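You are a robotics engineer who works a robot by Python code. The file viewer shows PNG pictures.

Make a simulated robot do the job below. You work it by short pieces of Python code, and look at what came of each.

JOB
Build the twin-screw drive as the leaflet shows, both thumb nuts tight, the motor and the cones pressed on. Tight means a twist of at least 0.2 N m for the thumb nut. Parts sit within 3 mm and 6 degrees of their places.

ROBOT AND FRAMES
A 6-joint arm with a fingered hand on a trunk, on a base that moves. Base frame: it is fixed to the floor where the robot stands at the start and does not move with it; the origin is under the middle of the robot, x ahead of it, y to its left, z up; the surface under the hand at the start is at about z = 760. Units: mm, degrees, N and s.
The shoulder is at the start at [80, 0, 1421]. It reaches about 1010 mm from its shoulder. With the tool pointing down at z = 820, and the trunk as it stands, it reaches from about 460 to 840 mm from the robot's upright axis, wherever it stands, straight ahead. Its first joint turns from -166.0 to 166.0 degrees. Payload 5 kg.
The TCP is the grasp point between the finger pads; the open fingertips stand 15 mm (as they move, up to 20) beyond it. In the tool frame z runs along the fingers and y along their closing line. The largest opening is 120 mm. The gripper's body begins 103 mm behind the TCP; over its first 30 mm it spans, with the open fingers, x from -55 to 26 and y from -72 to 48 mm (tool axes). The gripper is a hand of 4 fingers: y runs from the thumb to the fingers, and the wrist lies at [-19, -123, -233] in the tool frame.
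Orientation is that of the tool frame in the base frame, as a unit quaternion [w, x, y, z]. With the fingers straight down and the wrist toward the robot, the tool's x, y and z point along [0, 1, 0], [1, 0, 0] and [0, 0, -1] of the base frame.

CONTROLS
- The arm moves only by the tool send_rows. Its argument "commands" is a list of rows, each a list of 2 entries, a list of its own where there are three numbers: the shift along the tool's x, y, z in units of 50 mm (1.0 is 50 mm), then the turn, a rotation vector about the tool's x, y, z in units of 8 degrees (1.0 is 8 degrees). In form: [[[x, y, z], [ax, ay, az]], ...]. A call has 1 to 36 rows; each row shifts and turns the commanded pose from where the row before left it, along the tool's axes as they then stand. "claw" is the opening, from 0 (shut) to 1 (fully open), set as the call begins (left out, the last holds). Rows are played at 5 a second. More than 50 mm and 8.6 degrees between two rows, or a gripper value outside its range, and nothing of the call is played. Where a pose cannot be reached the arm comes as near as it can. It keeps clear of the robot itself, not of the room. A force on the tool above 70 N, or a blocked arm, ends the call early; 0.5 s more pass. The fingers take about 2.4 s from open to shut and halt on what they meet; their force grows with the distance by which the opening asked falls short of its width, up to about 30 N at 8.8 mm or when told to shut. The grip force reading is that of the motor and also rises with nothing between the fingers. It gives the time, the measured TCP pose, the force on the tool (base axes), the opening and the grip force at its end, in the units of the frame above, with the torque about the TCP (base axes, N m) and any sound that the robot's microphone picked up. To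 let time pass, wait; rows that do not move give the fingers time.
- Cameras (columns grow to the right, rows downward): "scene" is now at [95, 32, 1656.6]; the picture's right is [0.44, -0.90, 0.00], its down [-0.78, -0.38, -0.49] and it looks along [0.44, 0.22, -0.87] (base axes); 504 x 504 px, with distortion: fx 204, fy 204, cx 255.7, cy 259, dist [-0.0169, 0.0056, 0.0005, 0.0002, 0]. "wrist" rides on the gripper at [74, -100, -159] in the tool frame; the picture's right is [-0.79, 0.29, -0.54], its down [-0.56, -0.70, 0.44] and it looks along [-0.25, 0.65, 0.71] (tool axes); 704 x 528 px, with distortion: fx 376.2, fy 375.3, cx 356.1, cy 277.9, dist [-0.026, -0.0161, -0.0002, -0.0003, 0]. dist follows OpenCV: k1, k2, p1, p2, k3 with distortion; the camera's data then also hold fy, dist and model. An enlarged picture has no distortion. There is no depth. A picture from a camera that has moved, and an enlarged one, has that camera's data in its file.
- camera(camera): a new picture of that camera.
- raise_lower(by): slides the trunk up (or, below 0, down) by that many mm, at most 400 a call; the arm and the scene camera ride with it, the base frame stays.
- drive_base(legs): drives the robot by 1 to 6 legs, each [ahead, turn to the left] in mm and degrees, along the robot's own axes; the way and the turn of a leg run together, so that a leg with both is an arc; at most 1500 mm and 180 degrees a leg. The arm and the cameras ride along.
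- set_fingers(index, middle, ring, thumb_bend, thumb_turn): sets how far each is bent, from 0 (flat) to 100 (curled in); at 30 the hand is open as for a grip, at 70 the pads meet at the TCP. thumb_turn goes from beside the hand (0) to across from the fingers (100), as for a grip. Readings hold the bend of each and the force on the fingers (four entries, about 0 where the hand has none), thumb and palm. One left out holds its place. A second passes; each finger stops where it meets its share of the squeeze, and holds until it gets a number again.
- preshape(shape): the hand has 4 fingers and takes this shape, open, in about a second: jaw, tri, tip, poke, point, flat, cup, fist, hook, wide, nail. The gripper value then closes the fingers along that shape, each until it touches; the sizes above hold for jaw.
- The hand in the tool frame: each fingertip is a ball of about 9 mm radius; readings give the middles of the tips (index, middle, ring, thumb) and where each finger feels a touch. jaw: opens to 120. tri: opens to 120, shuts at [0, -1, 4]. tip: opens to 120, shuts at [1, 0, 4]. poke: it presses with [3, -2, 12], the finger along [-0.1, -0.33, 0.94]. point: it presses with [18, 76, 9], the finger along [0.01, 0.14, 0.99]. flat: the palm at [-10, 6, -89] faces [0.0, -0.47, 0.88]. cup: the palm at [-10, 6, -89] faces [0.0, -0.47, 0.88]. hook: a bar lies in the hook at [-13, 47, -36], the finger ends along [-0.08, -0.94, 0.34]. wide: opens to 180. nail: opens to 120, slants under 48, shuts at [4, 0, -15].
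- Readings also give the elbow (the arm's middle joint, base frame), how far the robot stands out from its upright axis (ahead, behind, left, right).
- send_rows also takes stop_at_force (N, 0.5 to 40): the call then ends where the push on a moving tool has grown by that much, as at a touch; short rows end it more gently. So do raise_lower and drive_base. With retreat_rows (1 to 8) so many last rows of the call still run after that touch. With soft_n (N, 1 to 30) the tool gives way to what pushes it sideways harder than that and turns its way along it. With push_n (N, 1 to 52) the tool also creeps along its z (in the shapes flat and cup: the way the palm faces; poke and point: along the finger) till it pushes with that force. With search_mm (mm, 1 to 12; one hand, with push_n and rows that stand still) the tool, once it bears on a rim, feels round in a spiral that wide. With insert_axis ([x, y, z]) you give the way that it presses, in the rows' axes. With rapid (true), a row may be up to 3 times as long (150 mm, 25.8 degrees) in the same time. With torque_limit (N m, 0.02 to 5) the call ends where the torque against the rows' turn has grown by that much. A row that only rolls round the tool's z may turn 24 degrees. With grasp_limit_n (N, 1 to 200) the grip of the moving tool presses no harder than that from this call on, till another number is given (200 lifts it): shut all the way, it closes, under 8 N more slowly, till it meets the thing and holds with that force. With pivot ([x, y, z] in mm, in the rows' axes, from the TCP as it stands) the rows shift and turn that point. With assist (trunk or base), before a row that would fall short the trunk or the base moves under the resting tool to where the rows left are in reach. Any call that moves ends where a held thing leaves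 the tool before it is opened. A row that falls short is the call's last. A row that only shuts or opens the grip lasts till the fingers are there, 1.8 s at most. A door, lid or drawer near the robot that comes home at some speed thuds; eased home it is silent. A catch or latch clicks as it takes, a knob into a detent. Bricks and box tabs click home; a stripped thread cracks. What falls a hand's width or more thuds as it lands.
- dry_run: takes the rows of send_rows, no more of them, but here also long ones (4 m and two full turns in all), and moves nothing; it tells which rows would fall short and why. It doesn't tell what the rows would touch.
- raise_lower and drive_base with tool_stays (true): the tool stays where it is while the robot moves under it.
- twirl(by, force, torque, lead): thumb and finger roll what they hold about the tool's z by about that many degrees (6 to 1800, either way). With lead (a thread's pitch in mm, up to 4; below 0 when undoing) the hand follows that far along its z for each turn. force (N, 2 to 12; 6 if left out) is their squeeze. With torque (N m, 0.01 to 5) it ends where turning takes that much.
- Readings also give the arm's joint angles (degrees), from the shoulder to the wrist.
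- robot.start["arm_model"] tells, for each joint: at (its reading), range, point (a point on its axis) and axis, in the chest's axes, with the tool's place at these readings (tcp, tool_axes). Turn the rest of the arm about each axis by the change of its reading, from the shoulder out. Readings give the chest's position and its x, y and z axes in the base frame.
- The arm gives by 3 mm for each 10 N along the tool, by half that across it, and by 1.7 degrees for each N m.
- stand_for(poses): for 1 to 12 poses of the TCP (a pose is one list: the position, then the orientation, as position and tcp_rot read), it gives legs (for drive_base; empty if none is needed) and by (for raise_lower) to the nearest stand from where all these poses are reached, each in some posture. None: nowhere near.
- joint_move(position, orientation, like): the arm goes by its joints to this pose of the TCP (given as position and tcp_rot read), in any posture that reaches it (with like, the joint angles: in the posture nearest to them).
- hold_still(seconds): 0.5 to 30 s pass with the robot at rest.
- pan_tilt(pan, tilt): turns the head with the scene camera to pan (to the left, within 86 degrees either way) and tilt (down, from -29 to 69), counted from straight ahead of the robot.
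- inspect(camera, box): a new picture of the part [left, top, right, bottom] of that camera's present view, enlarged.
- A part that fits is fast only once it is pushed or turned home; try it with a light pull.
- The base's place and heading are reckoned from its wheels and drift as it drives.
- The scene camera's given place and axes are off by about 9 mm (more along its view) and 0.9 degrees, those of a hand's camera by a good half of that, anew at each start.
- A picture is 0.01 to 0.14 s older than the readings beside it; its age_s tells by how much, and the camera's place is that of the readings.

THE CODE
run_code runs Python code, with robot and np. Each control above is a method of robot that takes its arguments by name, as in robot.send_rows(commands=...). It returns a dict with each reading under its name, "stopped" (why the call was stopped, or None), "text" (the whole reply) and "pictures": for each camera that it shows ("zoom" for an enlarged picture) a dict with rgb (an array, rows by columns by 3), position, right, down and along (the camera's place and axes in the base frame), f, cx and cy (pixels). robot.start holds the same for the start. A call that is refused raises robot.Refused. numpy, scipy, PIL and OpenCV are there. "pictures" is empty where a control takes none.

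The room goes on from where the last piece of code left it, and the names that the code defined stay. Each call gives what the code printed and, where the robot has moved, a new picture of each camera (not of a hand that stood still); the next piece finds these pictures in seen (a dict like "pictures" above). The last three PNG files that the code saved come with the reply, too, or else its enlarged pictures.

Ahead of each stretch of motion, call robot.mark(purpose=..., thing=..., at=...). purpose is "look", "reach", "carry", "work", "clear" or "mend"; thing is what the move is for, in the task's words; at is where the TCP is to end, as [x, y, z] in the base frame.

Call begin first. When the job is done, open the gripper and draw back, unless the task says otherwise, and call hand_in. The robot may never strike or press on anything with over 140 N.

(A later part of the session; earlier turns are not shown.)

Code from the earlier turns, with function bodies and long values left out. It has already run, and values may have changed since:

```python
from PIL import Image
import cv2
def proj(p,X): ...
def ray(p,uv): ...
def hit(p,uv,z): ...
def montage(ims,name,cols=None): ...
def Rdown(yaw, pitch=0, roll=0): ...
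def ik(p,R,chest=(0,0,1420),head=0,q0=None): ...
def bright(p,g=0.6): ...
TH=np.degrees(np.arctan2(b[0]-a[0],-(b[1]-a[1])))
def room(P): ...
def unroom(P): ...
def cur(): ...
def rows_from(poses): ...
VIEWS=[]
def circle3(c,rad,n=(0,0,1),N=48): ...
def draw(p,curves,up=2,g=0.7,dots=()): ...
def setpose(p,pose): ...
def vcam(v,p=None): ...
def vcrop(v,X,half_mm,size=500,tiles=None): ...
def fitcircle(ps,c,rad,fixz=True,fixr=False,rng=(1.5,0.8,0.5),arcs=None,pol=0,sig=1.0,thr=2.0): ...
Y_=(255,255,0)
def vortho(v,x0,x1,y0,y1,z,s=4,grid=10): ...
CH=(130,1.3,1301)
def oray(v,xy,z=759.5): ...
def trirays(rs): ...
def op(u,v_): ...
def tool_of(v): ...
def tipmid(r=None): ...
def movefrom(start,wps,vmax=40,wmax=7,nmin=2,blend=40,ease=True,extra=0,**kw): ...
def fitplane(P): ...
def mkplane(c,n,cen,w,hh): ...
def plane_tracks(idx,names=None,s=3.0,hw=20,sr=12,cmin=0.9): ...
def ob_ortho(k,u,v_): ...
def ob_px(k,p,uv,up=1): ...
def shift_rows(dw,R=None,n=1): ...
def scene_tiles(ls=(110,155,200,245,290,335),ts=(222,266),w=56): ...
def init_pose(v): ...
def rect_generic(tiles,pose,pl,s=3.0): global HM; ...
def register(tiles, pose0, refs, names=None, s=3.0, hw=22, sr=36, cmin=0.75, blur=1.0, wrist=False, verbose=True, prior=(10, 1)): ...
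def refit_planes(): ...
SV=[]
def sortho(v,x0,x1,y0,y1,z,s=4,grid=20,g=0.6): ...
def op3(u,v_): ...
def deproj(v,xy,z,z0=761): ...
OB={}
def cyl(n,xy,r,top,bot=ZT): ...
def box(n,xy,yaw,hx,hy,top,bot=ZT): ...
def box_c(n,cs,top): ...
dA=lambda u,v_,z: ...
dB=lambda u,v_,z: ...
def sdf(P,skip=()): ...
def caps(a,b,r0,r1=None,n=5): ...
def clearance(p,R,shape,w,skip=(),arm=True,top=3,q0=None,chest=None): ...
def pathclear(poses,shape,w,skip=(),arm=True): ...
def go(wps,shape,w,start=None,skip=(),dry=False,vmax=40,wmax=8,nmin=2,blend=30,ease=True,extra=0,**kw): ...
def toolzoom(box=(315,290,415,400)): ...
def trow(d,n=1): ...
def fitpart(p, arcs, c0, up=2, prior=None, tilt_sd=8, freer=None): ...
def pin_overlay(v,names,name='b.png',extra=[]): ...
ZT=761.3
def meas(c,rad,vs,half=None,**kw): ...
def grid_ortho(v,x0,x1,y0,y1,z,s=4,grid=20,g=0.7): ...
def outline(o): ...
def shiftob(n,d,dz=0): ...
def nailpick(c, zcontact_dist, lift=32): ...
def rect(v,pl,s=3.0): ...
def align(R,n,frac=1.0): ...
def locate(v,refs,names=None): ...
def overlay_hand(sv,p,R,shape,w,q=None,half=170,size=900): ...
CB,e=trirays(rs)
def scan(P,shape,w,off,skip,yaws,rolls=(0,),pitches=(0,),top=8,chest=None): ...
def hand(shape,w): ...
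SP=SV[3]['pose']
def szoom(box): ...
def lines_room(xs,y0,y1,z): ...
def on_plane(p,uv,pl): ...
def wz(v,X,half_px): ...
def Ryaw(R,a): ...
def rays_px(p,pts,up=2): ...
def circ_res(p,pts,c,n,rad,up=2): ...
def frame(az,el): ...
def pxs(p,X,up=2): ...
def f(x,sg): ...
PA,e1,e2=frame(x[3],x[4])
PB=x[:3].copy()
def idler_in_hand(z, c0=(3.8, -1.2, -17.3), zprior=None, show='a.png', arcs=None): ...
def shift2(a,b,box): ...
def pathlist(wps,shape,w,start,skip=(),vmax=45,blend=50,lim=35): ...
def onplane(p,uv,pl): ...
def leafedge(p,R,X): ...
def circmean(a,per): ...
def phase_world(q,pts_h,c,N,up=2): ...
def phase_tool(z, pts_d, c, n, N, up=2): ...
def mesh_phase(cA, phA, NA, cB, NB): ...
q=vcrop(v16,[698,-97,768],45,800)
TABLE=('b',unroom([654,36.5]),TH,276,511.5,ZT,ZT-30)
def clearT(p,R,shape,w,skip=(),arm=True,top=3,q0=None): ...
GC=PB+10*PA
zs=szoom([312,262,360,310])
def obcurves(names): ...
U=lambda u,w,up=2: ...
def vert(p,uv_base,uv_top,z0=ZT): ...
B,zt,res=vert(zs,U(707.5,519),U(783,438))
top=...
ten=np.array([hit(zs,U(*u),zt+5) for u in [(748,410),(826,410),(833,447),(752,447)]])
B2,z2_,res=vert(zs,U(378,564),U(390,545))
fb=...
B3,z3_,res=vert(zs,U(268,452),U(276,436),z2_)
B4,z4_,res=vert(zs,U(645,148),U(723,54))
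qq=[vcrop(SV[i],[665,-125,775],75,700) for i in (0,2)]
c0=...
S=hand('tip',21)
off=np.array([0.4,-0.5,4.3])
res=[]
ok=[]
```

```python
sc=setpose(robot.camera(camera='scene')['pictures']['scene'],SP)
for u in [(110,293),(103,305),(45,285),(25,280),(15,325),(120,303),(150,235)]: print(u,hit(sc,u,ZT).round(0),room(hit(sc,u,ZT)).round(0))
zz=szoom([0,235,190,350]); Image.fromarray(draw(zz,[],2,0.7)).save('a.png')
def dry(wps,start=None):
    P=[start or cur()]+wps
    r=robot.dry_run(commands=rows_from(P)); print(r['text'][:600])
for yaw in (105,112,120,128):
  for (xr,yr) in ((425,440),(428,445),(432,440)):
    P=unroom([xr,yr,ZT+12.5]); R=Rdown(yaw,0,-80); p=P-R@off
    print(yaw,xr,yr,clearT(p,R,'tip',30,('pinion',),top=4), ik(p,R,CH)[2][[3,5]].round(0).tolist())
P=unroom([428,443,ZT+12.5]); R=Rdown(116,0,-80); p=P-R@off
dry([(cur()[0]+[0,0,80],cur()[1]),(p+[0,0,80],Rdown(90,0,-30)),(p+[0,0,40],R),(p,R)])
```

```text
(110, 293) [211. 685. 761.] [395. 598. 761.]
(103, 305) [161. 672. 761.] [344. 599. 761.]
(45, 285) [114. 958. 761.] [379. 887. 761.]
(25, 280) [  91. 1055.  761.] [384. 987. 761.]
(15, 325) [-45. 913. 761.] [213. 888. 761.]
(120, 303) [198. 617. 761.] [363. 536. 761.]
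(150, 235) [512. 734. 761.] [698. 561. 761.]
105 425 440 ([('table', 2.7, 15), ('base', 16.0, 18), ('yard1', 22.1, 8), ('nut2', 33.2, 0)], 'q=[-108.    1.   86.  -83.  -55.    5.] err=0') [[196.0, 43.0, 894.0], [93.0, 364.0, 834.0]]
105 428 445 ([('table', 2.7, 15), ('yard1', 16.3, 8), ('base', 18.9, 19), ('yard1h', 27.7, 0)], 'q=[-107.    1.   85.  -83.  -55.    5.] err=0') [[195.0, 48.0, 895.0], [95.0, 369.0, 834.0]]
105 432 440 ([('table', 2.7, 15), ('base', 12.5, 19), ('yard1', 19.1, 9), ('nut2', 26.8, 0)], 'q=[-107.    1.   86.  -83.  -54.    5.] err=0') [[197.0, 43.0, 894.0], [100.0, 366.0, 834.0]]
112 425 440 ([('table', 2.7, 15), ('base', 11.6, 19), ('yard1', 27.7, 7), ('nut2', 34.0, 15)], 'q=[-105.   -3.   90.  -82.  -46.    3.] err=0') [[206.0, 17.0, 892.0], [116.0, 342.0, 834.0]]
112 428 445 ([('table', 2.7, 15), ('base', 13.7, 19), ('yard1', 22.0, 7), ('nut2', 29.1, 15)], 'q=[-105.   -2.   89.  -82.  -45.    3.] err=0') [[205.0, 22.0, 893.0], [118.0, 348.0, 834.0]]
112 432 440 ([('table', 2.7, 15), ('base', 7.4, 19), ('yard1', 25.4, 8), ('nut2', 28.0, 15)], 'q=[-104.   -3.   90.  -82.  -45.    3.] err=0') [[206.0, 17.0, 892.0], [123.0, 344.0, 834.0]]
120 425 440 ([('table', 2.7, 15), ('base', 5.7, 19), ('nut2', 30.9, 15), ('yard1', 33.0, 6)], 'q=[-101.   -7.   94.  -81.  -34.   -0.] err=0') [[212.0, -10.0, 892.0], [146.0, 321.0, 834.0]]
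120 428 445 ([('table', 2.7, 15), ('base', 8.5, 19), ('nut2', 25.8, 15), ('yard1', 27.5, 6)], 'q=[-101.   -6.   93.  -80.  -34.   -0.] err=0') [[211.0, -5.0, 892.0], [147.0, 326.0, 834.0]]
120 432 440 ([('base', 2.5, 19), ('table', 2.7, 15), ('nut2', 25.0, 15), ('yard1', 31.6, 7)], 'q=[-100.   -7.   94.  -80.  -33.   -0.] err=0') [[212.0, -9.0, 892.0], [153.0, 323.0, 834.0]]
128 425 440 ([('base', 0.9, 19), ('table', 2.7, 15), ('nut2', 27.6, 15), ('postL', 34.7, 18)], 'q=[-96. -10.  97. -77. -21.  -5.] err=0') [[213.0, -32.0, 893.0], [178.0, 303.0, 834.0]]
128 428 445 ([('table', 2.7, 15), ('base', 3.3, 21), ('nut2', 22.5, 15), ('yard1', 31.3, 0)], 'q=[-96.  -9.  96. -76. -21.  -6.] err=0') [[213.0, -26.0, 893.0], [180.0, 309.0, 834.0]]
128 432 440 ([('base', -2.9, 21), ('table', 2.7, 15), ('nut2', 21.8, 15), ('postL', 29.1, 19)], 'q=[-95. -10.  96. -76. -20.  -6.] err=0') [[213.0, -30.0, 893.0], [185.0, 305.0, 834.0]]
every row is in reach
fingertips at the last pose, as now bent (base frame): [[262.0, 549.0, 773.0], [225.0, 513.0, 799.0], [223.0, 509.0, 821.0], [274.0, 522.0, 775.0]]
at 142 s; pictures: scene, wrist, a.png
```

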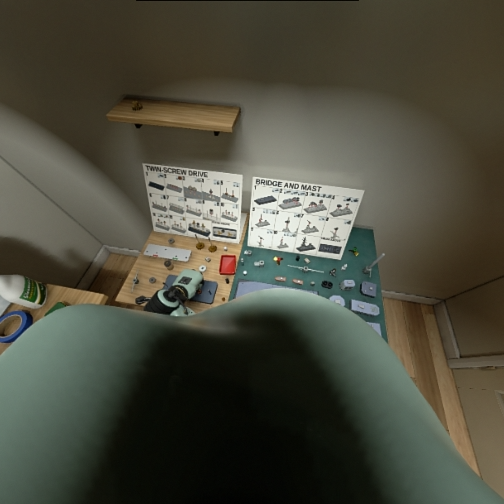

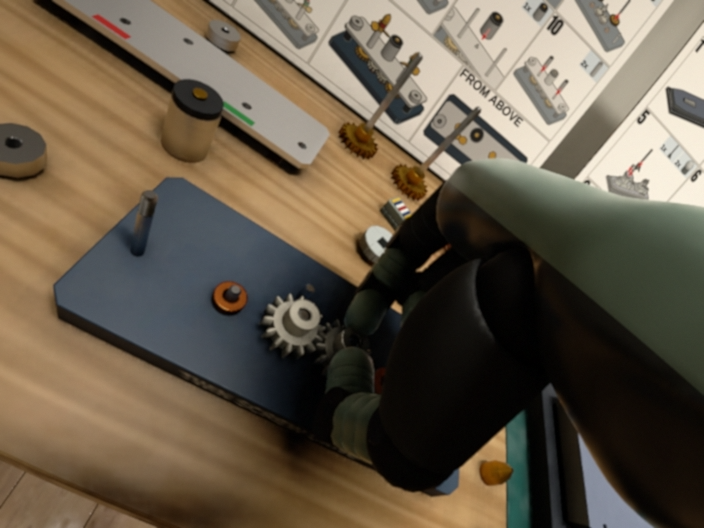

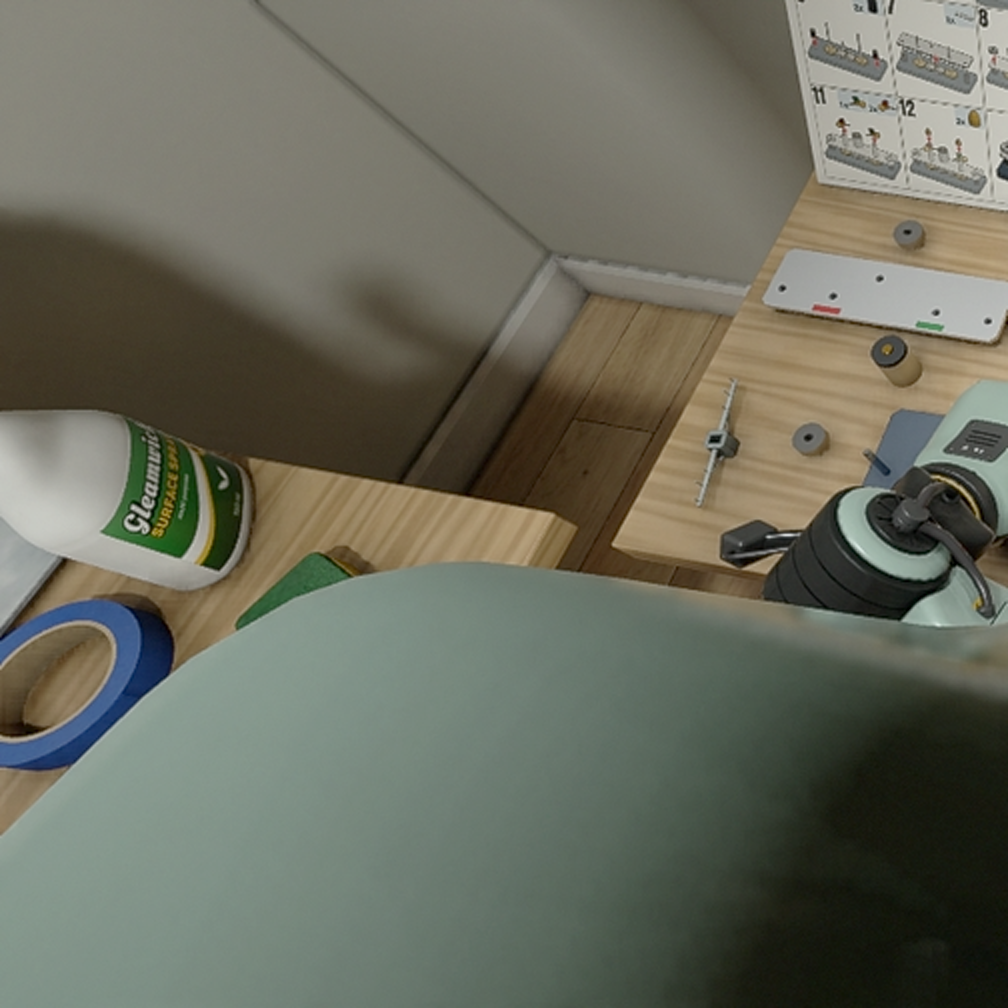

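```python
ims=[]
for s in SV:
    print(s['name'],s['pose'][0],len(s['tiles']))
    p=setpose(s['w'],s['pose']); c=p['rgb'][215:365,0:170]; ims.append(cv2.resize(bright({'rgb':c},0.7),None,fx=4,fy=4,interpolation=cv2.INTER_CUBIC))
montage(ims,'a.png',2)
```

```text
s0 [  86.5    20.72 1666.7 ] 8
s1 [ 215.93   22.22 1667.63] 10
s2 [ 217.35   22.91 1549.48] 12
s3 [ 217.09   22.48 1548.66] 18
at 142 s; pictures: a.png
```

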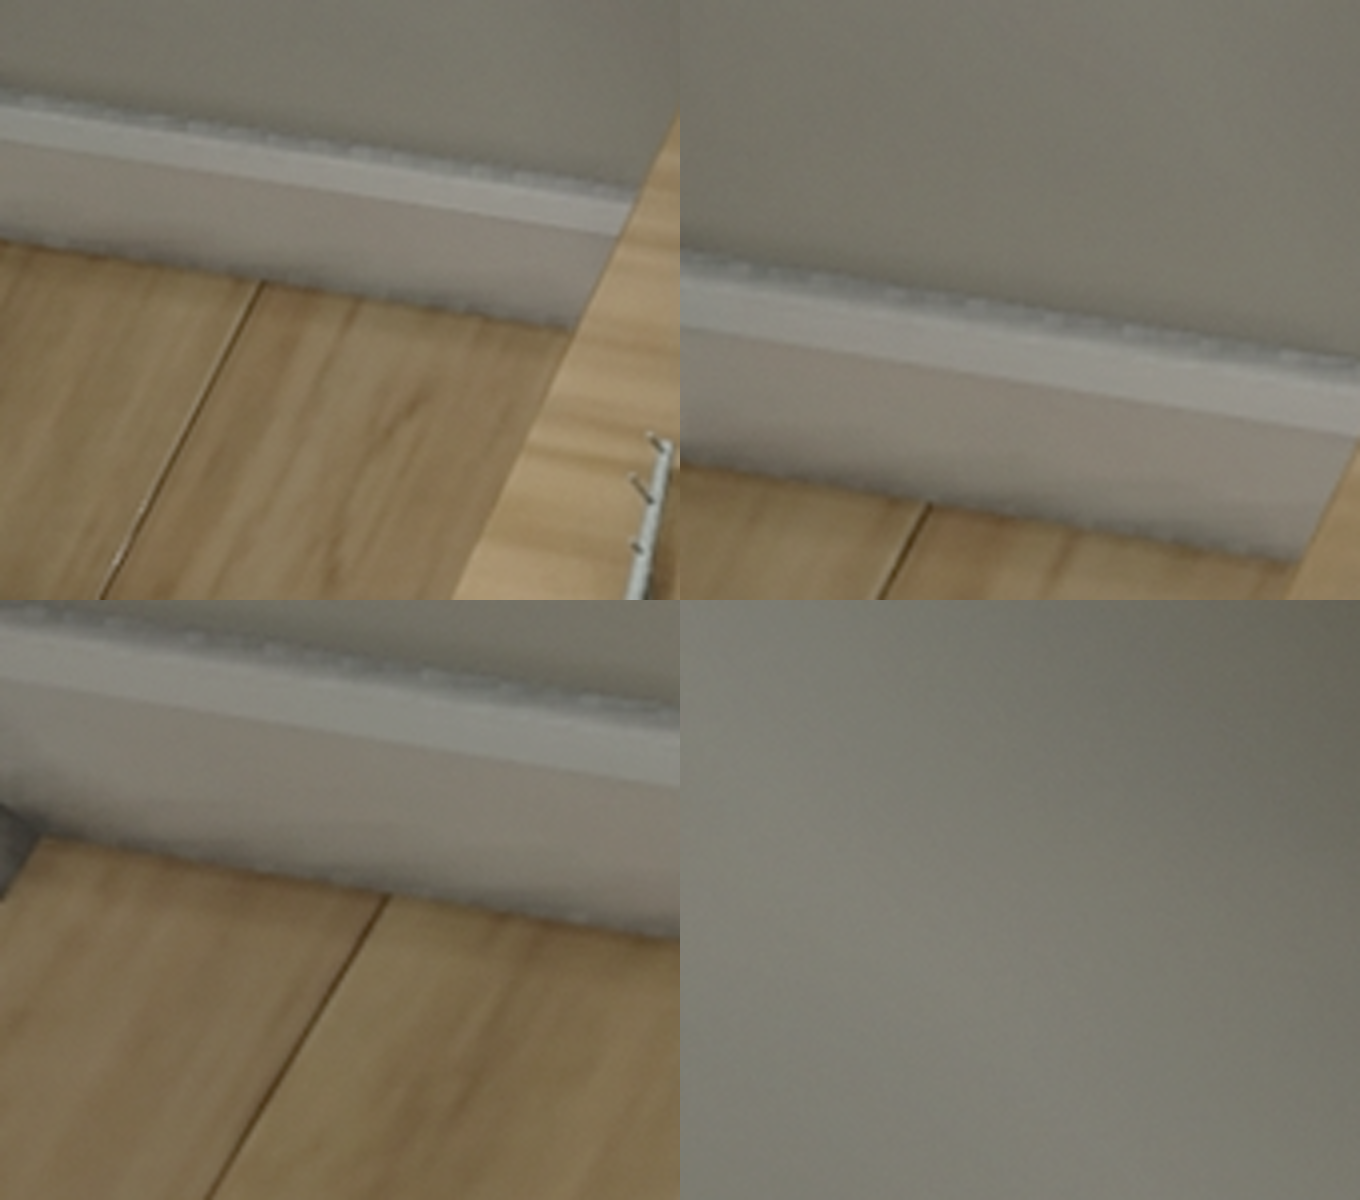

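```python
p0=setpose(robot.start['pictures']['scene'],SV[0]['pose'])
c=p0['rgb'][195:345,0:170]; a=cv2.resize(bright({'rgb':c},0.7),None,fx=5,fy=5,interpolation=cv2.INTER_CUBIC)
Image.fromarray(a).save('a.png')
ims=[draw(vcam(VIEWS[i]),[],1,0.6) for i in (20,24,0,1)]
montage(ims,'b.png',2)
```

```text
at 142 s; pictures: a.png, b.png
```

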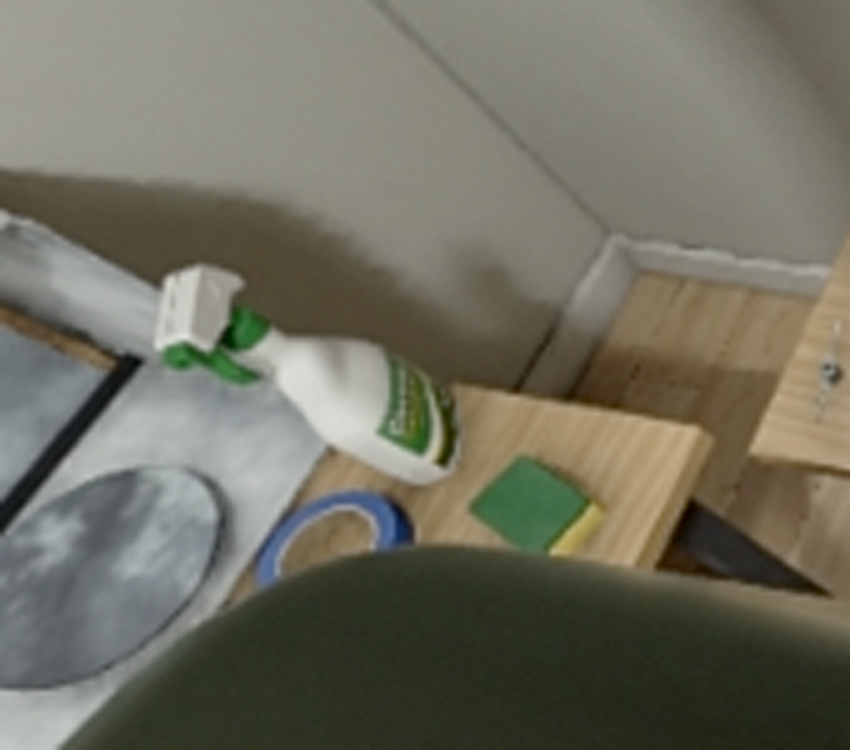

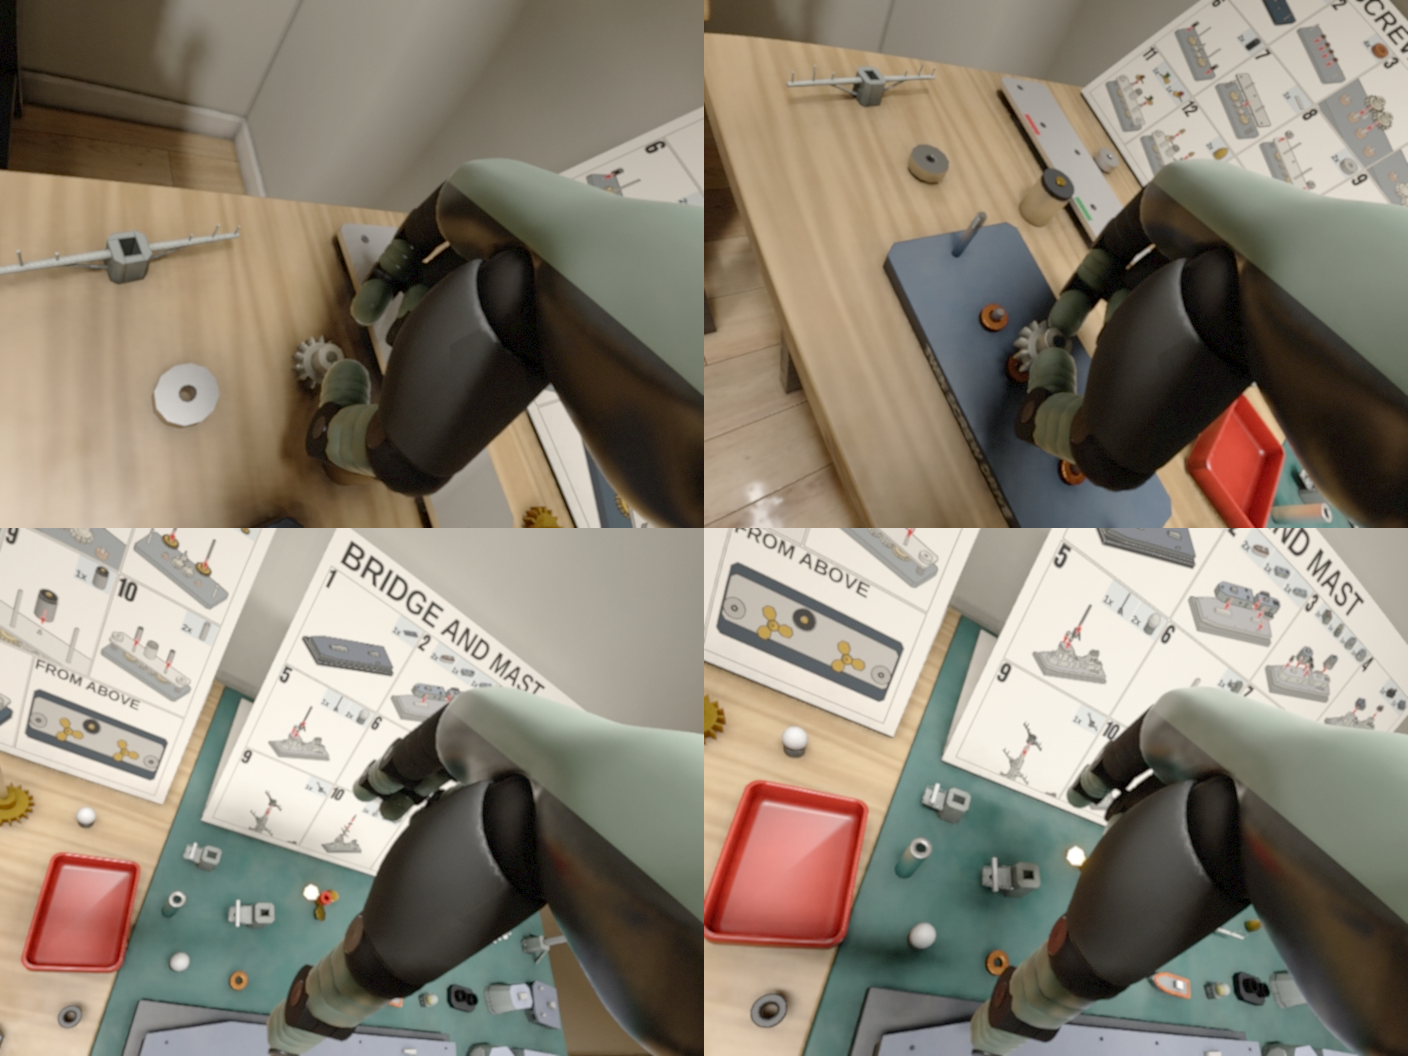

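```python
uv0=((700+.5)/5-.5,195+(427+.5)/5-.5)
X,res=trirays([(np.asarray(p0['position']),ray(p0,uv0)),(np.asarray(zz['position']),ray(zz,U(556,513)))]); print(X,res,room(X))
uv1=((753+.5)/5-.5,195+(452+.5)/5-.5)
X1,res=trirays([(np.asarray(p0['position']),ray(p0,uv1)),(np.asarray(zz['position']),ray(zz,U(613,545)))]); print(X1,res,room(X1))
print(room(hit(p0,((640+.5)/5-.5,195+(565+.5)/5-.5),X[2])),room(hit(p0,((460+.5)/5-.5,195+(385+.5)/5-.5),X[2])))
for u in [(560,575),(700,0)]: pass
print('front edge',[room(hit(vcam(VIEWS[24]),u,ZT)).round(0) for u in [(8,110),(75,325),(150,520)]])
```

```text
[197.1  712.65 749.39] [0.79, 0.79] [389.62 628.42 749.39]
[197.73 633.64 772.  ] [0.47, 0.47] [368.   552.43 772.  ]
[251.61 621.48 749.39] [390.69 891.1  749.39]
front edge [array([369., 495., 761.]), array([366., 361., 761.]), array([365., 268., 761.])]
at 142 s; pictures: none, as the robot has not moved
```

```python
TABLE=('b',unroom([648,36.5]),TH,282,515,ZT,ZT-30)
SIDE=('b',unroom([-10,900]),TH,405,300,762,0)
def clearT(p,R,shape,w,skip=(),arm=True,top=3,q0=None):
    OB['table']=TABLE; OB['side']=SIDE
    try: return clearance(p,R,shape,w,skip,arm,top,q0)
    finally: OB.pop('table'); OB.pop('side')
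OB.pop('pinion',None)
def lying(PB,PA):
    hd=np.degrees(np.arctan2(PA[1],PA[0]))
    box('pn_c',PB+2*PA,hd,5.5,7.5,783.6); box('pn_t',PB+10*PA,hd,7,11.6,785); box('pn_h',PB+19*PA,hd,6.5,6,776.5); box('pn_s',PB+30*PA,hd,6,2,769)
lying(PB,PA); PN=('pn_c','pn_t','pn_h','pn_s')
C2=np.array([716.5,-105.2,ZT])
for shape,off_,hh in (('nail',(4,-1,-16),9),('tip',(0.4,-0.5,4.3),11.5)):
    print(shape); scan(C2+[0,0,hh],shape,22,off_,('cone2',),range(30,111,5),rolls=(0,),pitches=(0,),top=7)
```

```text
nail
yaw,pitch,roll (75, 0, 0) [('pn_c', 6.1, 0), ('pn_t', 7.0, 15), ('pn_h', 7.2, 15)] q=[  25.   25.   78.   38. -106.  -90.] err=0
yaw,pitch,roll (70, 0, 0) [('pn_h', 5.5, 15), ('pn_t', 5.9, 15), ('pn_c', 7.7, 0)] q=[  25.   24.   80.   38. -104.  -86.] err=0
yaw,pitch,roll (80, 0, 0) [('pn_c', 4.6, 0), ('pn_t', 6.8, 0), ('spireb', 7.3, 16)] q=[  24.   27.   75.   38. -108.  -94.] err=0
yaw,pitch,roll (65, 0, 0) [('pn_h', 3.8, 15), ('pn_t', 4.9, 15), ('spire', 6.3, 49)] q=[  25.   22.   83.   38. -102.  -81.] err=0
yaw,pitch,roll (85, 0, 0) [('pn_c', 3.0, 0), ('spireb', 4.6, 17), ('mast0', 5.8, 77)] q=[  24.   28.   73.   37. -110.  -99.] err=0
yaw,pitch,roll (60, 0, 0) [('pn_h', 2.1, 15), ('spire', 3.1, 49), ('house1', 3.5, 22)] q=[  26.   21.   85.   38. -100.  -77.] err=0
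yaw,pitch,roll (90, 0, 0) [('pn_c', 1.5, 0), ('spireb', 1.6, 17), ('mast0', 2.4, 77)] q=[  23.   30.   70.   37. -112. -103.] err=0
tip
yaw,pitch,roll (75, 0, 0) [('pn_c', 5.4, 0), ('pn_t', 6.2, 15), ('pn_h', 6.5, 15)] q=[  25.   25.   82.   39. -109.  -87.] err=0
yaw,pitch,roll (70, 0, 0) [('pn_h', 4.8, 15), ('pn_t', 5.2, 15), ('pn_c', 7.0, 0)] q=[  25.   24.   84.   39. -107.  -83.] err=0
yaw,pitch,roll (80, 0, 0) [('pn_c', 3.9, 0), ('pn_t', 6.1, 0), ('pn_h', 8.1, 15)] q=[  25.   27.   79.   39. -111.  -92.] err=0
yaw,pitch,roll (65, 0, 0) [('pn_h', 3.1, 15), ('pn_t', 4.2, 15), ('pn_s', 6.9, 15)] q=[  26.   22.   86.   39. -105.  -79.] err=0
yaw,pitch,roll (85, 0, 0) [('pn_c', 2.3, 0), ('pn_t', 5.2, 0), ('spireb', 6.7, 16)] q=[  24.   28.   77.   38. -113.  -96.] err=0
yaw,pitch,roll (60, 0, 0) [('pn_h', 1.4, 15), ('pn_t', 3.2, 15), ('pn_s', 5.2, 15)] q=[  26.   21.   89.   38. -103.  -75.] err=0
yaw,pitch,roll (55, 0, 0) [('pn_h', -0.4, 15), ('pn_t', 2.2, 15), ('pn_s', 3.6, 15)] q=[  26.   19.   91.   37. -101.  -70.] err=0
at 142 s; pictures: none, as the robot has not moved
```

```python
offN=np.array([4,-1,-16.]); offT=np.array([0.4,-0.5,4.3])
UPP=np.cross(np.cross(PA,[0,0,1]),PA); UPP/=np.linalg.norm(UPP); print(UPP)
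GP=PB+10.3*PA+4.5*UPP; print(GP)
for ro in (15,20,25,30):
    for yaw in (-18,-14,-10):
        R=Rdown(yaw,0,ro); print(ro,yaw,clearance(GP-R@offT,R,'tip',31,PN+('cone2',),False,3)[0])
Rpn=Rdown(-14,0,22); ppn=GP-Rpn@offT
for hd in (45,60,75,90):
    for dd in (25,30,36):
        C=C2+dd*np.array([np.cos(np.radians(hd)),np.sin(np.radians(hd)),0]); cyl('cone2',C,7,782)
        S=hand('tip',33); D=(sdf(S[:,:3]@Rpn.T+ppn)['cone2']-S[:,3]).min()
        R=Rdown(72); c1=clearance(C+[0,0,9]-R@offN,R,'nail',22,('cone2',),False,1)[0]
        b=[(round(clearance(C+[0,0,9]-Rdown(y)@offN,Rdown(y),'nail',22,('cone2',)+PN,False,1)[0][0][1]),y) for y in (0,15,30,45,60)]
        print(hd,dd,round(D,1),c1,b)
cyl('cone2',C2,7,782)
```

```text
[-0.12 -0.38  0.92]
[ 696.1  -101.31  776.73]
15 -18 [('house1', 8.8, 49), ('funnel', 9.1, 16), ('spire', 9.6, 7)]
15 -14 [('funnel', 8.5, 16), ('stack2', 9.6, 17), ('house1', 10.4, 49)]
15 -10 [('funnel', 8.1, 16), ('stack2', 9.0, 17), ('spiret', 10.0, 39)]
20 -18 [('house1', 4.1, 49), ('spire', 7.9, 7), ('spiret', 8.1, 8)]
20 -14 [('house1', 6.0, 49), ('funnel', 8.2, 16), ('stack2', 8.9, 17)]
20 -10 [('funnel', 7.8, 16), ('house1', 8.2, 49), ('stack2', 8.4, 17)]
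25 -18 [('house1', -0.4, 49), ('house1t', 4.4, 47), ('spiret', 6.2, 8)]
25 -14 [('house1', 1.9, 49), ('house1t', 6.6, 47), ('spiret', 7.0, 8)]
25 -10 [('house1', 4.5, 49), ('funnel', 7.4, 16), ('spiret', 7.6, 39)]
30 -18 [('house1', -4.3, 49), ('house1t', -0.4, 47), ('spiret', 4.6, 8)]
30 -14 [('house1', -1.9, 48), ('house1t', 2.2, 46), ('spiret', 4.7, 9)]
30 -10 [('house1', 0.4, 48), ('house1t', 4.6, 46), ('spiret', 5.4, 9)]
45 25 7.9 [('leaf0', -5.5, 54)] [(-10, 0), (-11, 15), (-10, 30), (-5, 45), (-5, 60)]
45 30 12.8 [('leaf0', -9.3, 54)] [(-11, 0), (-10, 15), (-11, 30), (-9, 45), (-9, 60)]
45 36 18.7 [('leaf0', -11.0, 54)] [(-11, 0), (-10, 15), (-11, 30), (-11, 45), (-11, 60)]
60 25 9.3 [('leaf0', -2.1, 54)] [(-7, 0), (-8, 15), (-7, 30), (-2, 45), (-1, 60)]
60 30 14.2 [('leaf0', -5.3, 54)] [(-10, 0), (-11, 15), (-10, 30), (-5, 45), (-5, 60)]
60 36 20.1 [('leaf0', -9.0, 54)] [(-11, 0), (-11, 15), (-11, 30), (-9, 45), (-8, 60)]
75 25 10.6 [('pn_t', -2.7, 17)] [(-2, 0), (-4, 15), (-2, 30), (3, 45), (3, 60)]
75 30 15.5 [('pn_t', -3.3, 17)] [(-5, 0), (-6, 15), (-4, 30), (0, 45), (1, 60)]
75 36 21.5 [('pn_t', -4.2, 18)] [(-9, 0), (-9, 15), (-7, 30), (-2, 45), (-2, 60)]
90 25 11.8 [('pn_t', -8.8, 16)] [(1, 0), (1, 15), (3, 30), (8, 45), (8, 60)]
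90 30 16.8 [('pn_t', -11.0, 17)] [(-4, 0), (0, 15), (2, 30), (7, 45), (7, 60)]
90 36 22.7 [('pn_t', -12.8, 17)] [(-10, 0), (-2, 15), (0, 30), (5, 45), (6, 60)]
at 142 s; pictures: none, as the robot has not moved
```

```python
v=VIEWS[-1]
qc=vcam(v,robot.inspect(camera='wrist',box=[460,445,532,499])['pictures']['zoom'])
Image.fromarray(draw(qc,[],2,0.7)).save('a.png')
zc=szoom([222,268,244,290]); Image.fromarray(draw(zc,[],2,0.7)).save('b.png')
ims=[]
for i,vv in enumerate(VIEWS):
    if 'pose' not in vv: continue
    X=np.array([394.9,251.5,770]); u=proj(vcam(vv),X); dd=(X-vv['pose'][0])@vv['pose'][1][:,2]
    if dd>0 and 20<u[0]<528 and 20<u[1]<510: print(i,vv['name'],u.round(0),np.linalg.norm(X-vv['pose'][0]).round(0),np.degrees(np.arcsin((vv['pose'][0]-X)[2]/np.linalg.norm(X-vv['pose'][0]))).round(0))
```

```text
3 w1_low [166.  95.] 246.0 39.0
4 w1_search [ 97. 231.] 275.0 58.0
18 w4_over [461. 505.] 286.0 44.0
19 w4_touch [480. 505.] 275.0 42.0
30 i2_over [463. 490.] 291.0 42.0
31 i2_near [479. 477.] 286.0 42.0
32 i2_down [502. 475.] 275.0 39.0
at 142 s; pictures: a.png, b.png
```

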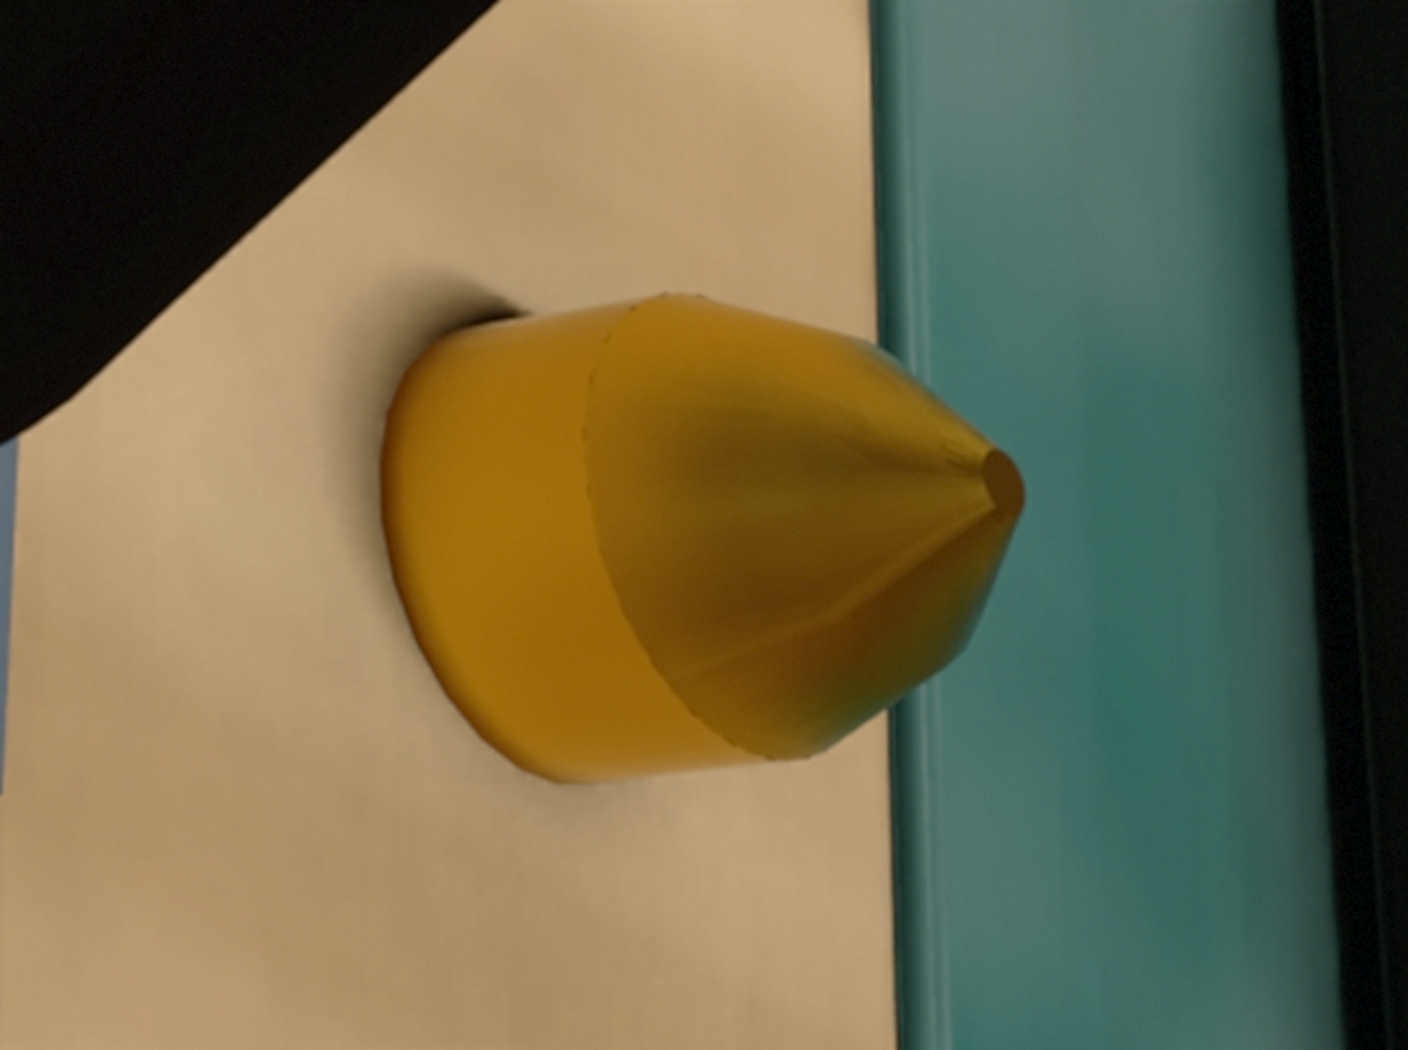

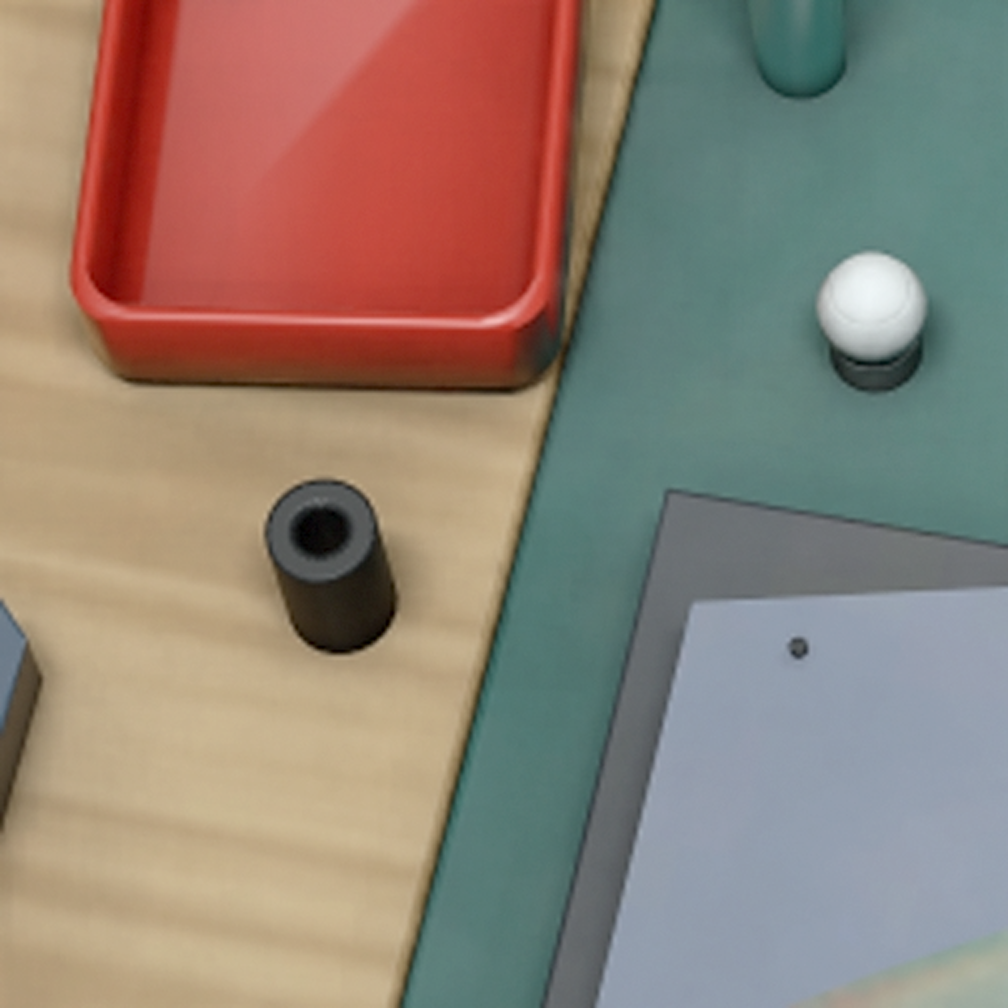

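```python
cb1,rb,qq=fitcircle([qc],[394.9,251.5,ZT+0.5],7,rng=(3,1.5,.7,.4),arcs=[(70,200)],fixr=True); print(cb1,rb,qq)
for u,nm in (((1003,481),'tip'),):
    X,res=trirays([(cb1,np.array([0,0,1.])),(np.asarray(qc['position']),ray(qc,U(*u)))]); print(nm,X[2]-ZT,res)
prof=[(0.5,7),(8,7),(14.5,5.1),(20,1)]
Image.fromarray(draw(qc,[(circle3(np.r_[cb1[:2],ZT+hh],rr),Y_) for hh,rr in prof],2,0.7)).save('a.png')
res=[]
for x in range(560,860,10):
    for y in range(-200,200,10):
        C=np.array([x,y,ZT]); dd=np.linalg.norm(C-C2)
        if dd>190 or dd<25: continue
        D=sdf((C+[0,0,8])[None],('cone2',))
        if min(d[0] for d in D.values())<18: continue
        b=max((round(clearance(C+[0,0,13.5]-Rdown(yw)@offN,Rdown(yw),'nail',24,('cone2',),False,1)[0][0][1],1),yw) for yw in range(-20,75,10))
        if b[0]>6: res.append((round(dd),x,y,b))
for o in sorted(res)[:40]: print(o)
```

```text
[393.74 255.62 761.8 ] 7 (np.float64(0.03), 33)
tip 20.141261048519596 [0.01, 0.01]
at 142 s; pictures: a.png
```

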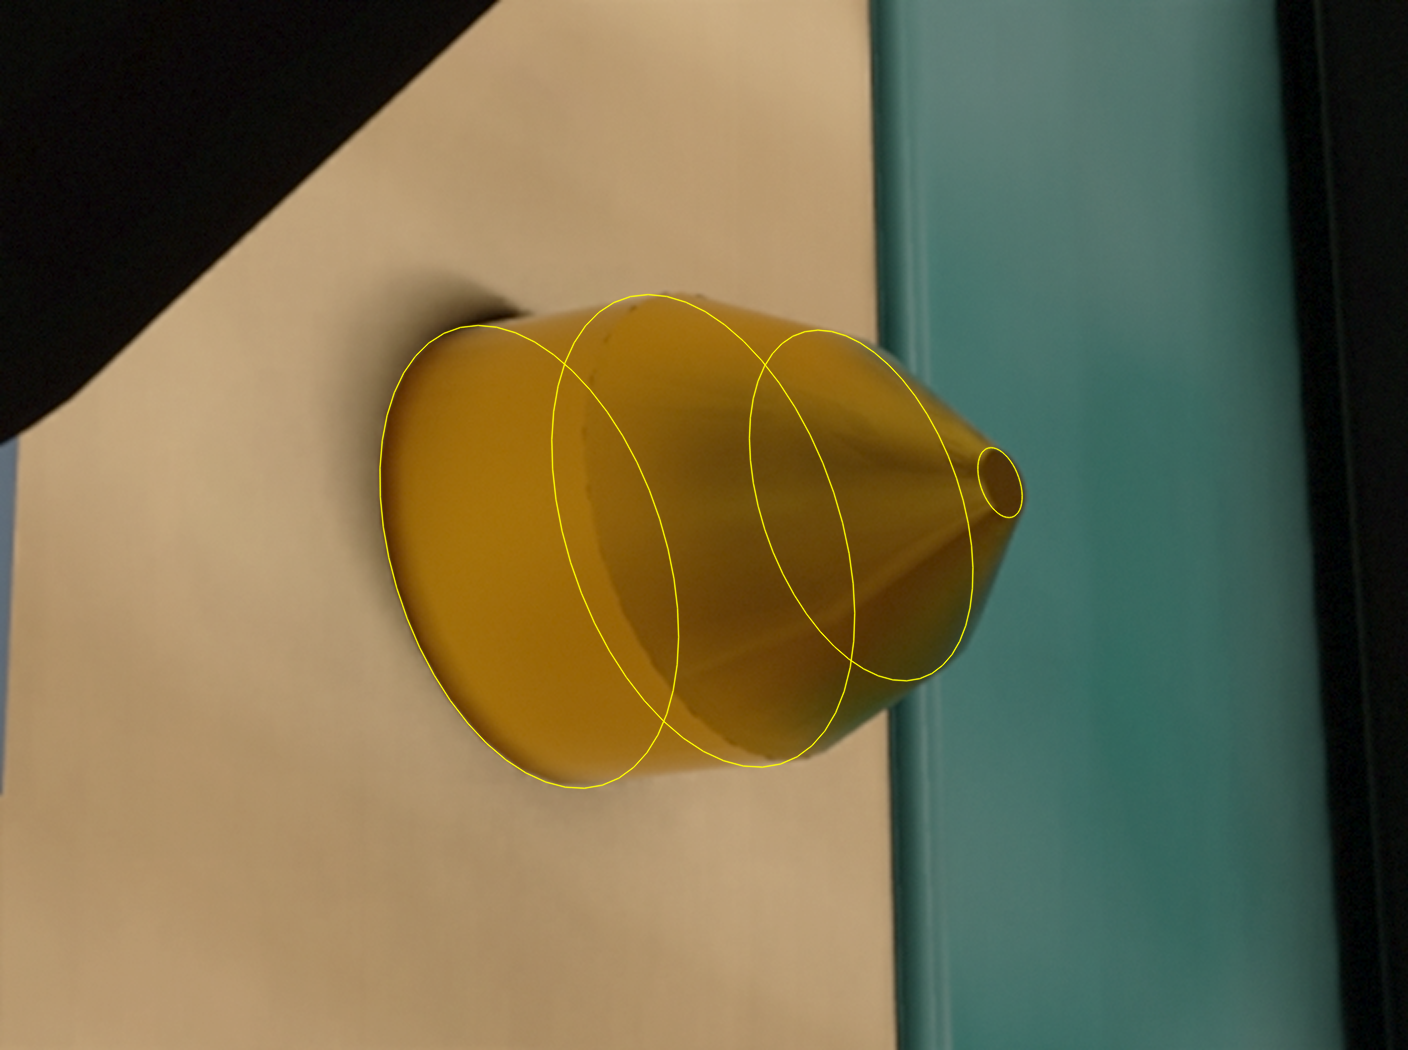

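```python
cyl('cone1',cb1,7,781.5)
res=[]
for x in range(380,960,10):
    for y in range(-260,520,10):
        C=np.array([x,y,ZT]); dd=np.linalg.norm(C-C2); rm=room(C)
        if dd<20 or rm[0]<400 or rm[1]<-450 or rm[0]>900: continue
        if rm[0]>700 and rm[1]>-340: continue
        D=sdf((C+[0,0,8])[None],('cone2',))
        if min(d[0] for d in D.values())<15: continue
        b=max((round(clearance(C+[0,0,14]-Rdown(yw)@offN,Rdown(yw),'nail',22,('cone2',),False,1)[0][0][1],1),yw) for yw in range(-20,85,10))
        if b[0]>2.5: res.append((round(dd),x,y,b))
for o in sorted(res)[:45]: print(o)
```

```text
(148, 810, -220, (4.8, 80))
(155, 820, -220, (3.8, 80))
(156, 810, -230, (5.5, 80))
(161, 830, -220, (4.5, 50))
(162, 840, -210, (3.5, 40))
(164, 880, -100, (4.6, 80))
(169, 840, -220, (7.1, 40))
(170, 850, -210, (8.9, 40))
(172, 860, -200, (6.9, 40))
(174, 890, -120, (5.8, 80))
(174, 890, -110, (7.3, 80))
(174, 890, -100, (9.3, 80))
(175, 890, -130, (5.0, 80))
(177, 890, -140, (5.2, 80))
(178, 860, -210, (9.5, 50))
(179, 890, -150, (7.0, 80))
(180, 870, -200, (8.6, 30))
(182, 890, -160, (10.9, 80))
(184, 880, -190, (10.9, 30))
(184, 900, -120, (13.8, 80))
(184, 900, -110, (14.4, 80))
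(184, 900, -100, (15.5, 80))
(185, 890, -170, (13.4, 80))
(185, 900, -130, (13.9, 80))
(186, 870, -210, (12.9, 60))
(187, 900, -140, (14.8, 80))
(189, 880, -200, (12.6, 30))
(189, 890, -180, (16.1, 70))
(189, 900, -150, (16.3, 80))
(192, 900, -160, (19.6, 80))
(193, 890, -190, (17.5, 70))
(194, 880, -210, (20.8, 60))
(194, 910, -120, (15.6, 80))
(194, 910, -110, (12.7, 80))
(194, 910, -100, (10.1, 50))
(194, 910, -90, (7.4, 50))
(195, 900, -170, (23.2, 80))
(195, 910, -130, (18.4, 80))
(197, 910, -140, (21.2, 80))
(198, 890, -200, (20.8, 70))
(198, 900, -180, (26.0, 70))
(199, 910, -150, (24.0, 80))
(201, 910, -160, (26.8, 80))
(202, 900, -190, (27.2, 70))
(204, 910, -170, (29.6, 80))
at 142 s; pictures: none, as the robot has not moved
```

```python
Sg=hand('tip',33); Pg=Sg[:,:3]@Rpn.T+ppn
for hd in (40,50,60,70,250,265,280,295):
    for dd in (20,25):
        C=C2+dd*np.array([np.cos(np.radians(hd)),np.sin(np.radians(hd)),0]); cyl('cone2',C,7,772); cyl('cone2t',C,4.5,781.5)
        D=sdf(Pg); D=min((D['cone2']-Sg[:,3]).min(),(D['cone2t']-Sg[:,3]).min())
        sk=('cone2','cone2t')
        c1=max((clearance(C+[0,0,12.5]-Rdown(y)@offT,Rdown(y),'tip',21,sk,False,1)[0][0][::-1][1:],y) for y in (55,62,72,80))
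        b=max((clearance(C+[0,0,14]-Rdown(y,0,ro)@offN,Rdown(y,0,ro),'nail',22,sk+PN,False,1)[0][0][::-1][1:],y,ro) for y in range(-20,81,10) for ro in (0,-6))
        print(hd,dd,round(D,1),c1,b)
OB.pop('cone2t'); cyl('cone2',C2,7,782)
```

```text
40 20 3.6 ((4.6, 'spire'), 72) ((4.7, 'leaf0'), 60, -6)
40 25 8.2 ((6.5, 'pn_t'), 62) ((0.7, 'leaf0'), 60, -6)
50 20 4.5 ((5.5, 'pn_t'), 72) ((6.1, 'leaf0'), 60, -6)
50 25 9.0 ((7.3, 'pn_t'), 72) ((2.5, 'leaf0'), 60, -6)
60 20 5.3 ((5.8, 'pn_t'), 80) ((8.0, 'leaf0'), 60, -6)
60 25 10.0 ((6.8, 'pn_t'), 80) ((4.9, 'leaf0'), 60, -6)
70 20 6.2 ((2.3, 'pn_t'), 80) ((10.3, 'leaf0'), 60, -6)
70 25 10.8 ((2.5, 'pn_t'), 80) ((7.7, 'leaf0'), 60, -6)
250 20 5.0 ((2.7, 'pn_t'), 62) ((0.3, 'spiret'), 80, -6)
250 25 9.7 ((1.0, 'house1'), 62) ((-3.3, 'spiret'), 80, -6)
265 20 3.5 ((7.9, 'pn_t'), 62) ((1.8, 'spiret'), 80, -6)
265 25 7.9 ((6.2, 'house1'), 62) ((-0.9, 'spiret'), 80, -6)
280 20 1.3 ((6.6, 'spireb'), 72) ((1.2, 'spire'), 80, -6)
280 25 5.7 ((5.1, 'spiret'), 80) ((-3.6, 'spire'), 80, -6)
295 20 -0.6 ((4.5, 'spiret'), 55) ((-0.8, 'spire'), 70, -6)
295 25 3.9 ((2.6, 'spiret'), 62) ((-2.7, 'spire'), 80, -6)
at 142 s; pictures: none, as the robot has not moved
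```

```python
ea=np.r_[PA[:2]/np.linalg.norm(PA[:2]),0]; el=np.array([-ea[1],ea[0],0]); print(ea,el)
def idxpose(al,la,z,R,w,GC=GC): return np.r_[GC[:2],0]+al*ea+la*el+[0,0,z]-R@[0.5,w/2+9,4]
W=27
for ro in (0,10,20):
  for yaw in (-18,-14):
    R=Rdown(yaw,0,ro)
    for al,la in ((17,18.5),(10,20.5),(5,22),(-6,23)):
        c,info=clearT(idxpose(al,la,ZT+14.5,R,W),R,'tip',W,('cone2',),top=4); print(ro,yaw,al,c)
```

```text
[-0.31 -0.95  0.  ] [ 0.95 -0.31  0.  ]
0 -18 17 [('funnel', 0.7, 15), ('pn_t', 3.1, 0), ('stack2', 3.5, 16), ('pn_h', 3.7, 0)]
0 -18 10 [('pn_t', 0.4, 0), ('table', 5.1, 15), ('funnel', 5.3, 15), ('pn_h', 5.5, 0)]
0 -18 5 [('pn_t', 1.4, 0), ('table', 5.1, 15), ('pn_h', 7.0, 0), ('pn_c', 7.0, 0)]
0 -18 -6 [('pn_t', 1.0, 15), ('pn_c', 5.1, 15), ('table', 5.1, 15), ('yard2', 6.3, 17)]
0 -14 17 [('funnel', -0.5, 15), ('stack2', 3.0, 16), ('pn_t', 3.1, 0), ('pn_h', 3.7, 0)]
0 -14 10 [('pn_t', 0.4, 0), ('funnel', 4.0, 15), ('table', 5.1, 15), ('pn_h', 5.5, 0)]
0 -14 5 [('pn_t', 1.4, 0), ('table', 5.1, 15), ('pn_h', 7.0, 0), ('pn_c', 7.0, 0)]
0 -14 -6 [('pn_t', 0.8, 15), ('pn_c', 4.9, 15), ('table', 5.1, 15), ('pn_h', 6.9, 15)]
10 -18 17 [('funnel', 0.6, 15), ('stack2', 3.1, 16), ('pn_t', 3.1, 0), ('pn_h', 3.7, 0)]
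10 -18 10 [('pn_t', 0.4, 0), ('table', 5.0, 15), ('funnel', 5.2, 15), ('pn_h', 5.5, 0)]
10 -18 5 [('pn_t', 1.4, 0), ('table', 5.0, 15), ('pn_h', 7.0, 0), ('pn_c', 7.0, 0)]
10 -18 -6 [('pn_t', 1.0, 15), ('table', 5.0, 15), ('pn_c', 5.1, 15), ('pn_h', 8.0, 15)]
10 -14 17 [('funnel', -0.6, 15), ('stack2', 2.9, 16), ('pn_t', 3.1, 0), ('pn_h', 3.7, 0)]
10 -14 10 [('pn_t', 0.4, 0), ('funnel', 3.9, 15), ('table', 5.0, 15), ('stack2', 5.4, 17)]
10 -14 5 [('pn_t', 1.4, 0), ('table', 5.0, 15), ('funnel', 7.0, 16), ('pn_h', 7.0, 0)]
10 -14 -6 [('pn_t', 0.8, 15), ('pn_c', 4.9, 15), ('table', 5.0, 15), ('pn_h', 6.9, 15)]
20 -18 17 [('house1t', -3.9, 49), ('house1', -1.3, 51), ('funnel', 0.5, 15), ('stack2', 2.4, 17)]
20 -18 10 [('house1', -0.3, 49), ('pn_t', 0.4, 0), ('house1t', 1.8, 49), ('funnel', 4.6, 16)]
20 -18 5 [('pn_t', 1.4, 0), ('house1', 1.5, 49), ('table', 4.9, 15), ('house1t', 5.6, 48)]
20 -18 -6 [('pn_t', 1.0, 15), ('table', 4.9, 15), ('pn_c', 5.1, 15), ('house1', 7.5, 49)]
20 -14 17 [('house1t', -2.5, 49), ('house1', -1.0, 51), ('funnel', -0.7, 15), ('stack2', 2.8, 16)]
20 -14 10 [('house1', 0.1, 49), ('pn_t', 0.4, 0), ('house1t', 3.1, 48), ('funnel', 3.8, 16)]
20 -14 5 [('pn_t', 1.4, 0), ('house1', 2.5, 49), ('table', 4.9, 15), ('funnel', 6.3, 16)]
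20 -14 -6 [('pn_t', 0.8, 15), ('table', 4.9, 15), ('pn_c', 4.9, 15), ('pn_h', 6.8, 15)]
at 142 s; pictures: none, as the robot has not moved
```

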